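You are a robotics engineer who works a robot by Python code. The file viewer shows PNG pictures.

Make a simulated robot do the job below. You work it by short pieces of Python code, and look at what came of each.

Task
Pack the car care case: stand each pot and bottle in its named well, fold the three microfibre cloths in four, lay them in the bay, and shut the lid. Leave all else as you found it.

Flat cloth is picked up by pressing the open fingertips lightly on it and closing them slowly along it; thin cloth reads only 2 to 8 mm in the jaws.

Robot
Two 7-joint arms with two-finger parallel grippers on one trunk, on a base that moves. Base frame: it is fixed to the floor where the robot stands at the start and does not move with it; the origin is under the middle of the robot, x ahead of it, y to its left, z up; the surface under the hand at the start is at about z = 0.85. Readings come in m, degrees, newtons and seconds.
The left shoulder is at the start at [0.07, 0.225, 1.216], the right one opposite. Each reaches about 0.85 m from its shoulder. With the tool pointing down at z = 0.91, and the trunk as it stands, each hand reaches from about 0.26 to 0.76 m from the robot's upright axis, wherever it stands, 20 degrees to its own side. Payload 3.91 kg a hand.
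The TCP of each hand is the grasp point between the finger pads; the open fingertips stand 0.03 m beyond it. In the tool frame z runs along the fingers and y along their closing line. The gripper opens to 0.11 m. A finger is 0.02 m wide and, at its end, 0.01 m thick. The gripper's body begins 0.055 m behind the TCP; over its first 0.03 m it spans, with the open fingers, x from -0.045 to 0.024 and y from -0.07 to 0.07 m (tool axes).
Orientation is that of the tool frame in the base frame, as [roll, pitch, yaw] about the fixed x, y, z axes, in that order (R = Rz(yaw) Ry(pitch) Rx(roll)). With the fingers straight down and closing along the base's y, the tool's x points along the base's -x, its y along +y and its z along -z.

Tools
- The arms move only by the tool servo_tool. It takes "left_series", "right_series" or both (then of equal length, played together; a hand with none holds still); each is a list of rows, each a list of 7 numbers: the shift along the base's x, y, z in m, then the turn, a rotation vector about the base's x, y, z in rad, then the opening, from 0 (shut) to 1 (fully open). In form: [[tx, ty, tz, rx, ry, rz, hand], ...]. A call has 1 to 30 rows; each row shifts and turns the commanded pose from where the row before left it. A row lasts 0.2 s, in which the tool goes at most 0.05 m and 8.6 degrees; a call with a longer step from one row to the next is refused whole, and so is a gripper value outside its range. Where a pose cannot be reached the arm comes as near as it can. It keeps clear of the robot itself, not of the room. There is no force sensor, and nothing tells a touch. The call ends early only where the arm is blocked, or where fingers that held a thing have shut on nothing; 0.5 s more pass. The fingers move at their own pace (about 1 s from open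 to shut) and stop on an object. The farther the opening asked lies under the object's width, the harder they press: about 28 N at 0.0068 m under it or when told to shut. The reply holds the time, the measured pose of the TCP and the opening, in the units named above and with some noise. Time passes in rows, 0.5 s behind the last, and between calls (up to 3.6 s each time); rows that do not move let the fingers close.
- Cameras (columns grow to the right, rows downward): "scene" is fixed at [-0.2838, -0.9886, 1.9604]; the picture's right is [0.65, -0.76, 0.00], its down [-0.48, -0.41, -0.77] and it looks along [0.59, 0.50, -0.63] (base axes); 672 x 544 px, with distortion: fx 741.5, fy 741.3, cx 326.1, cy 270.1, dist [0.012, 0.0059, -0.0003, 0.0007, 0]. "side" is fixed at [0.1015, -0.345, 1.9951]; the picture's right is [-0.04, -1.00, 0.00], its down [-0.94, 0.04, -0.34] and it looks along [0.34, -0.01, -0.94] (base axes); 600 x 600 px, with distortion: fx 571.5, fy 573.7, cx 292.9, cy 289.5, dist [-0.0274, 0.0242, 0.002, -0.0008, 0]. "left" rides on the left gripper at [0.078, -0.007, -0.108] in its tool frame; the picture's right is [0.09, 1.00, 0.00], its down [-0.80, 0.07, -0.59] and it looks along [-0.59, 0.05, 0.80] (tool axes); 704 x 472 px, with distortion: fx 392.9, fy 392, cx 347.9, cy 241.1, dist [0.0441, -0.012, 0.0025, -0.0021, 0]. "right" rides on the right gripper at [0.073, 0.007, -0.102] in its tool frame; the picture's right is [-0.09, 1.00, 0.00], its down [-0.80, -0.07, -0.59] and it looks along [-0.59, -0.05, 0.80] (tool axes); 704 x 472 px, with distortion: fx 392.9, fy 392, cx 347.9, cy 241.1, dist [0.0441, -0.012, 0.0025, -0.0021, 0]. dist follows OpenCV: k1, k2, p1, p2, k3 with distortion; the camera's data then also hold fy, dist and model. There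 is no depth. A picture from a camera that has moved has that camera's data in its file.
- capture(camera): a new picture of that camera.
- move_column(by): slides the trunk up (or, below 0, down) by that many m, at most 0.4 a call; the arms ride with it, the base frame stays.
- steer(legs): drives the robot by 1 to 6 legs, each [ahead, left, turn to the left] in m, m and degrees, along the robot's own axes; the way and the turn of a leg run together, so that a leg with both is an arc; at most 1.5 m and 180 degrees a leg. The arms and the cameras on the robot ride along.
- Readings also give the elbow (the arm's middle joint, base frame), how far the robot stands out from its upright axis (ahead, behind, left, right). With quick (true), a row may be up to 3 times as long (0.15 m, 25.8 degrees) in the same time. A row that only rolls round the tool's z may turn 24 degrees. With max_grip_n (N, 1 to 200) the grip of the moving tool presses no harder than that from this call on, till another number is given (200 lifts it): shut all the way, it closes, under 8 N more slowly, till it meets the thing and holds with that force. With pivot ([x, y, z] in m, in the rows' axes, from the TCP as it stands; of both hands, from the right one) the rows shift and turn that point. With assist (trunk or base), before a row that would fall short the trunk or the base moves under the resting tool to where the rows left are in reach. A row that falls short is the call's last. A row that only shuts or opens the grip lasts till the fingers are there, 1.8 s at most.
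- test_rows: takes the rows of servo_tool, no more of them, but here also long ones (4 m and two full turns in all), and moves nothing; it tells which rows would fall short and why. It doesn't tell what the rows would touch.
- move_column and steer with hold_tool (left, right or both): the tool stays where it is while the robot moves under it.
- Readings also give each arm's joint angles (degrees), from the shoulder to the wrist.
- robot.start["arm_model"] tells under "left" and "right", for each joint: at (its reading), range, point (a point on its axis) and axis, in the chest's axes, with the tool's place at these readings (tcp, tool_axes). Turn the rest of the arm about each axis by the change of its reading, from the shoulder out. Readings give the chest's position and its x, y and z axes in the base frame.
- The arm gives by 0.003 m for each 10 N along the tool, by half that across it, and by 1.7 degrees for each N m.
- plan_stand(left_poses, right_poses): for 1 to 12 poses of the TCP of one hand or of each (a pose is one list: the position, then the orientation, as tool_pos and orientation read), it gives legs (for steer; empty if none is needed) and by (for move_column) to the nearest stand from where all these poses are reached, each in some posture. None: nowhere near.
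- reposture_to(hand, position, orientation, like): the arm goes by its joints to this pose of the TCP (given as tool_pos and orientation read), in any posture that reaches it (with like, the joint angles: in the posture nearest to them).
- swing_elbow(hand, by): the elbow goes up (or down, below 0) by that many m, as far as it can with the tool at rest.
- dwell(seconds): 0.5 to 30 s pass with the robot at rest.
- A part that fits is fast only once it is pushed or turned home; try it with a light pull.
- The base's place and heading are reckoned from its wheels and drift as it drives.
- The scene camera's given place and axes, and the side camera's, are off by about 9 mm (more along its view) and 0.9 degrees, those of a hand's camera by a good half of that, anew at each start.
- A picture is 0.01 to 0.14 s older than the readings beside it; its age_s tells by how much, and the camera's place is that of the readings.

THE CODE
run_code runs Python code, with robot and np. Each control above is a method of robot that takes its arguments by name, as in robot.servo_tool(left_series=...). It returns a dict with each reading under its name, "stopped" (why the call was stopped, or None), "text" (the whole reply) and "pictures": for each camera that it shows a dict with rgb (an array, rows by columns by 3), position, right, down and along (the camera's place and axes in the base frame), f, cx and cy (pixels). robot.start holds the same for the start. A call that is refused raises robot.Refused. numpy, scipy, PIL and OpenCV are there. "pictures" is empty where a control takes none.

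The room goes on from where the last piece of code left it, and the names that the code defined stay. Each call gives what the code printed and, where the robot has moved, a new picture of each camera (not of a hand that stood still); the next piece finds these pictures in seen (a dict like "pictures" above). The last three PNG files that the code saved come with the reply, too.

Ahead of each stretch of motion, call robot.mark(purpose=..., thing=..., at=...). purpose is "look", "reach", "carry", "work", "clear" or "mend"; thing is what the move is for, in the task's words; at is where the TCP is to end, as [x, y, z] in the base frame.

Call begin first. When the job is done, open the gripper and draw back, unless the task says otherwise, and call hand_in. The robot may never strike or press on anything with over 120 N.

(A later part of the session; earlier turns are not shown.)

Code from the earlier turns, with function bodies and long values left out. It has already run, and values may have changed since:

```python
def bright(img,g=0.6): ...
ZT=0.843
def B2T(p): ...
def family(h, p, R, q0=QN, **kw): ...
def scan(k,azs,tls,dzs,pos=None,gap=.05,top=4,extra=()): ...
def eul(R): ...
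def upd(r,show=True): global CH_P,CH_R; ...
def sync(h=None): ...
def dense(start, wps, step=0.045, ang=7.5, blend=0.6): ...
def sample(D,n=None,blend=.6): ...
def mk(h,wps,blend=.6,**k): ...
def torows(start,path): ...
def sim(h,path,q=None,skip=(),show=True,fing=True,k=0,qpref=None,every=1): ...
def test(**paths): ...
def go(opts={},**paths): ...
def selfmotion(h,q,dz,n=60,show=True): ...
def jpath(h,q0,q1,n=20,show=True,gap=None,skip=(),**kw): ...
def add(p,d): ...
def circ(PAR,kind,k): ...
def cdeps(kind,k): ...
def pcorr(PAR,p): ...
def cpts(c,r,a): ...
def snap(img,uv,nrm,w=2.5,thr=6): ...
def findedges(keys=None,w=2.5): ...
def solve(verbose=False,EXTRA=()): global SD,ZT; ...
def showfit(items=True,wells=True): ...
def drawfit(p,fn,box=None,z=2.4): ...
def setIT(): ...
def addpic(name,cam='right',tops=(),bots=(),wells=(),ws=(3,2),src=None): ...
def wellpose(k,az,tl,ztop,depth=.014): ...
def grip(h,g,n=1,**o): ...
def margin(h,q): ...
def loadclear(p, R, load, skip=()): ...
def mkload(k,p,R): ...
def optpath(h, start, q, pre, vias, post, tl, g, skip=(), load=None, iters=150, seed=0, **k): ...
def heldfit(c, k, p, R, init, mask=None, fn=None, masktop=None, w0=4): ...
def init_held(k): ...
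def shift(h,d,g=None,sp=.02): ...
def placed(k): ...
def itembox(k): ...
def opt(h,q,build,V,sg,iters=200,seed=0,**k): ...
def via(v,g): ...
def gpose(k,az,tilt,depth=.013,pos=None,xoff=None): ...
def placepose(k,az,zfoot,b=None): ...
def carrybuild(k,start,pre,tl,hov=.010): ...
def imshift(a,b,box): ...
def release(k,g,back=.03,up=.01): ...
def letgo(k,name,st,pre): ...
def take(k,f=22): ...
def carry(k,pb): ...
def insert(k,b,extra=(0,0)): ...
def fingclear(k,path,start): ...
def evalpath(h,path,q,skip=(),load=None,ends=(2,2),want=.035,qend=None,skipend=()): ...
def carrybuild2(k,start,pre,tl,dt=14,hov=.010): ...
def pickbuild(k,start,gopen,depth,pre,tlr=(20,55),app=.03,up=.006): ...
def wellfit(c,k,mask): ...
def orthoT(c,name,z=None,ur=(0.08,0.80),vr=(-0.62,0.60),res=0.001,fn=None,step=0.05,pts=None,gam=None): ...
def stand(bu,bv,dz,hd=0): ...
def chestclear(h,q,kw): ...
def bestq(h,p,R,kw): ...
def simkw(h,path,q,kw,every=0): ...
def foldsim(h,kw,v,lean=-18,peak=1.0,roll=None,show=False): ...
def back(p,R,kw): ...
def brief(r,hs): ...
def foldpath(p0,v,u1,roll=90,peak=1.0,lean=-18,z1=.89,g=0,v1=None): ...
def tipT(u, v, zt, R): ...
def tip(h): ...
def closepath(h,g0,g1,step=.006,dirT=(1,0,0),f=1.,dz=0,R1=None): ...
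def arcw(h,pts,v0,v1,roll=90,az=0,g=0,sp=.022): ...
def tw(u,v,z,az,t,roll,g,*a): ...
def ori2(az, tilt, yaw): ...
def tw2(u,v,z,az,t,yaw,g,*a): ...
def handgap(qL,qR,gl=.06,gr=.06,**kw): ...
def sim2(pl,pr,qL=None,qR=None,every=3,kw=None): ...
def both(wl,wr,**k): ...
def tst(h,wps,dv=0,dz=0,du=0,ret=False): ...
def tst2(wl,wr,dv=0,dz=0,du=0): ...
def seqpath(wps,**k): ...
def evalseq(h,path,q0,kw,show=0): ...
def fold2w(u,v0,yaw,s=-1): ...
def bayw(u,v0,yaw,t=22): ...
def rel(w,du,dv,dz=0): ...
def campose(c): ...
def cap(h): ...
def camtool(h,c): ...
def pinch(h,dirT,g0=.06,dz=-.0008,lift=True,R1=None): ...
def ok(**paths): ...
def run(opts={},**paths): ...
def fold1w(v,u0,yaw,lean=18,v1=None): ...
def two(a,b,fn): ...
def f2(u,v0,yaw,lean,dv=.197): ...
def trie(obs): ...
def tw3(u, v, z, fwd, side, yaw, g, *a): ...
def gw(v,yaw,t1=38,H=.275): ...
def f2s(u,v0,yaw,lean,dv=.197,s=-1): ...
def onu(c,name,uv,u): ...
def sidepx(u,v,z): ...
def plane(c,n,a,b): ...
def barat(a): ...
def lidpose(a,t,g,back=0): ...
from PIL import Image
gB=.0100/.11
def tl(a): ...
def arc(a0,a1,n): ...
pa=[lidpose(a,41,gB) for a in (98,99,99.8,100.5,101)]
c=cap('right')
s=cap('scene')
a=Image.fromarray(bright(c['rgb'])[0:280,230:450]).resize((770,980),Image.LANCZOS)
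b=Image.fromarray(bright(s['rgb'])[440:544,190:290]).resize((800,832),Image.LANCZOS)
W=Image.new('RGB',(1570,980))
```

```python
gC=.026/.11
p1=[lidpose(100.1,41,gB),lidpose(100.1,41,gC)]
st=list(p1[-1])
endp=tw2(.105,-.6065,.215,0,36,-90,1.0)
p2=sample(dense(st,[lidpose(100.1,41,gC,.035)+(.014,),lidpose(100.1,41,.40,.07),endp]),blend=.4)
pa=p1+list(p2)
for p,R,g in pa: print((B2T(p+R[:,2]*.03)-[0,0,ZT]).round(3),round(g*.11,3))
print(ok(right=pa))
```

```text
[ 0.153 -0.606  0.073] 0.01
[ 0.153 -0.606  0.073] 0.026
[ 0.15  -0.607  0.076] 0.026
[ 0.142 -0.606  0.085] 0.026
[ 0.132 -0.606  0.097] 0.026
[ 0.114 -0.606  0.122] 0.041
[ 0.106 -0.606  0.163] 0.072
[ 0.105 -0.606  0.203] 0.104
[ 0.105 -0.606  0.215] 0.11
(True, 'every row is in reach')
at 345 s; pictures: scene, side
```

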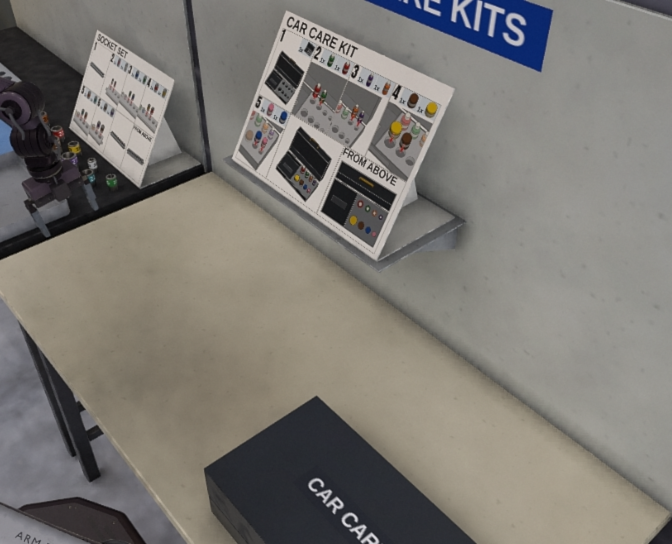

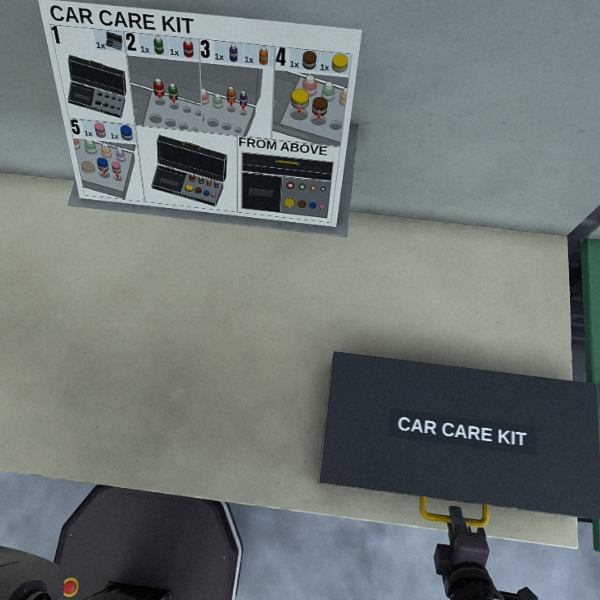

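```python
robot.mark(purpose='clear',thing='lid',at=[float(x) for x in endp[0]])
r=run(right=pa)
print(r['text'])
c=cap('right');s=cap('scene')
a=Image.fromarray(bright(c['rgb'])[0:300,250:520]).resize((810,900),Image.LANCZOS)
b=Image.fromarray(bright(s['rgb'])[440:544,190:290]).resize((800,832),Image.LANCZOS)
W=Image.new('RGB',(1610,900));W.paste(a,(0,0));W.paste(b,(810,0));W.save('chk.png')
Image.fromarray(robot.start['pictures']['side']['rgb']).save('start_side.png')
Image.fromarray(robot.start['pictures']['scene']['rgb']).save('start_scene.png')
```

```text
right T [ 0.0872 -0.6067  1.0891] err mm [-0.1 -0.2  0.6] deg 0.2 gap 0.11 q [  84  137 -103   94  -44   27  -36] elb [-0.23 -0.37  1.39]
t 348.5 chest [-0.075, 0.0826, 1.3749] stopped None
right tip [ 0.1049 -0.6067  0.2156]
time: 348.5
left_tool_pos: [0.3622, 0.3134, 1.0097]
left_orientation: [171.9, 0.0, 80.3]
left_finger_gap: 0.1088
left_joint angles: [98.6, 71.5, -122.0, 119.9, -61.9, -15.0, 44.9]
left_elbow: [0.19, 0.549, 1.381]
right_tool_pos: [-0.0141, -0.6128, 1.0891]
right_orientation: [-143.9, 0.1, -99.6]
right_finger_gap: 0.11
right_joint angles: [83.6, 137.1, -102.9, 94.0, -43.7, 27.1, -35.6]
right_elbow: [-0.287, -0.329, 1.394]
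right joints allow a turn about the tool's z of: [220.0, -190.0]
trunk travel left (down, up): [-0.871, 0.069]
robot x, y, heading: [-0.0726, 0.0872, -10.0]
stands out: [0.46, 0.26, 0.58, 0.78]
chest position: [-0.075, 0.0826, 1.3749]
chest axes: [[0.9848, -0.1735, -0.0014], [0.1735, 0.9848, 0.0009], [0.0012, -0.0011, 1.0]]
at 349 s; pictures: scene, right, side, chk.png, start_side.png, start_scene.png
```

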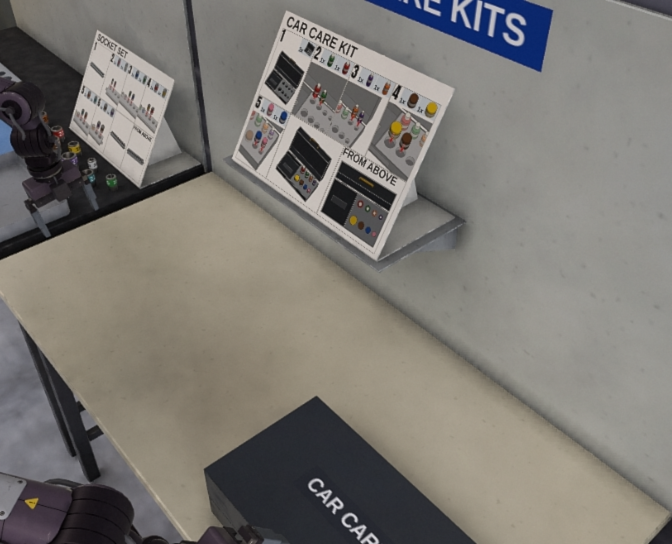

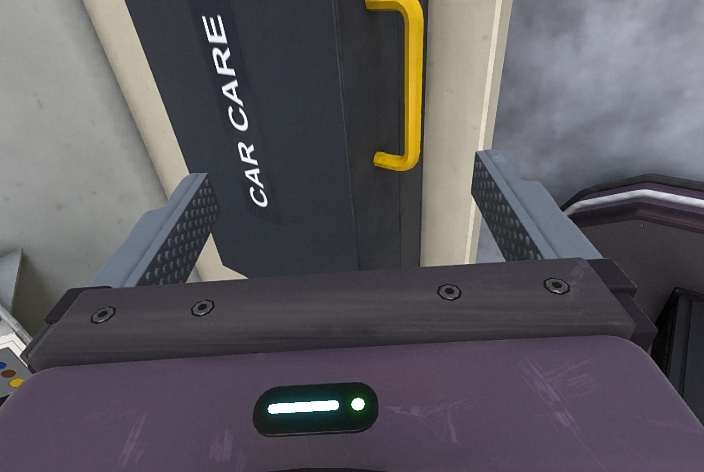

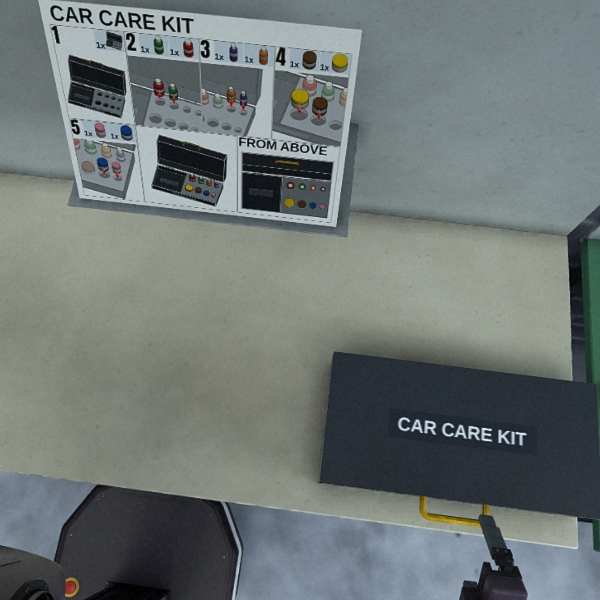

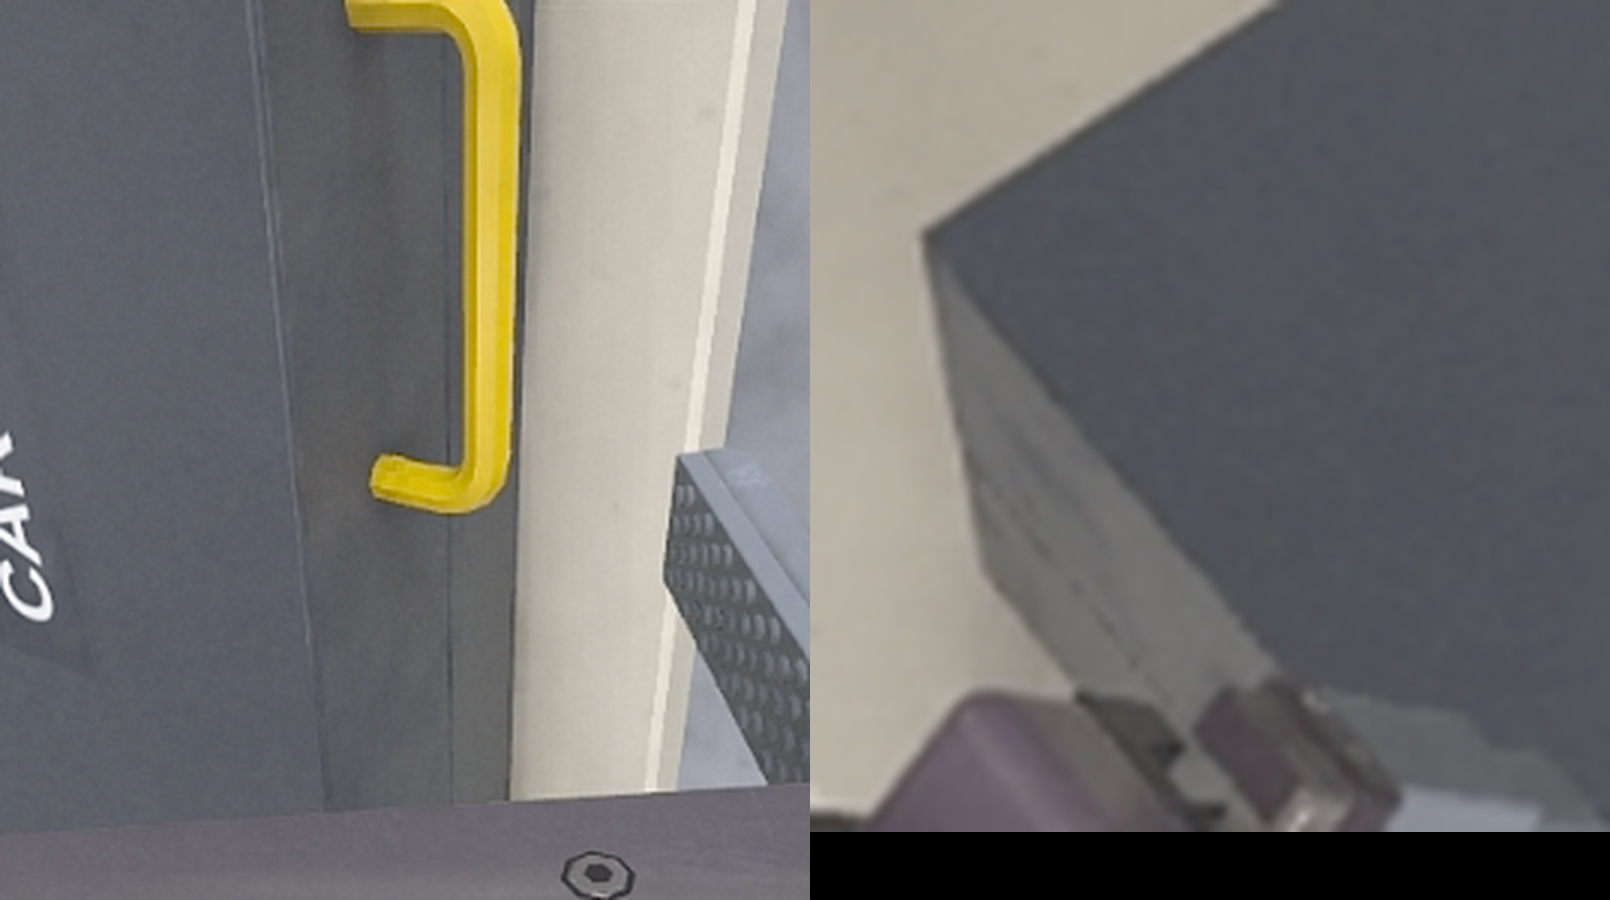

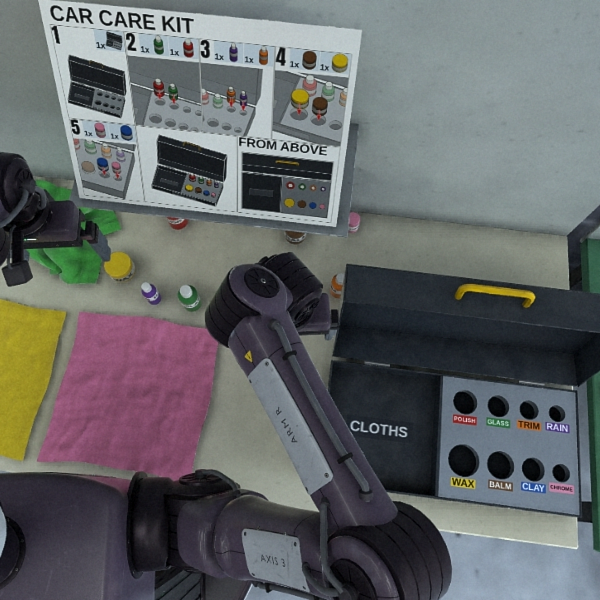

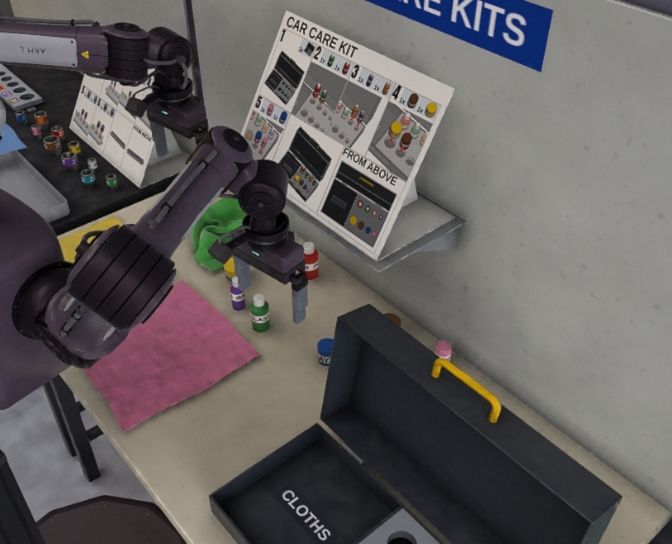

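Request:
hand_in()

```text
Handed in.
```

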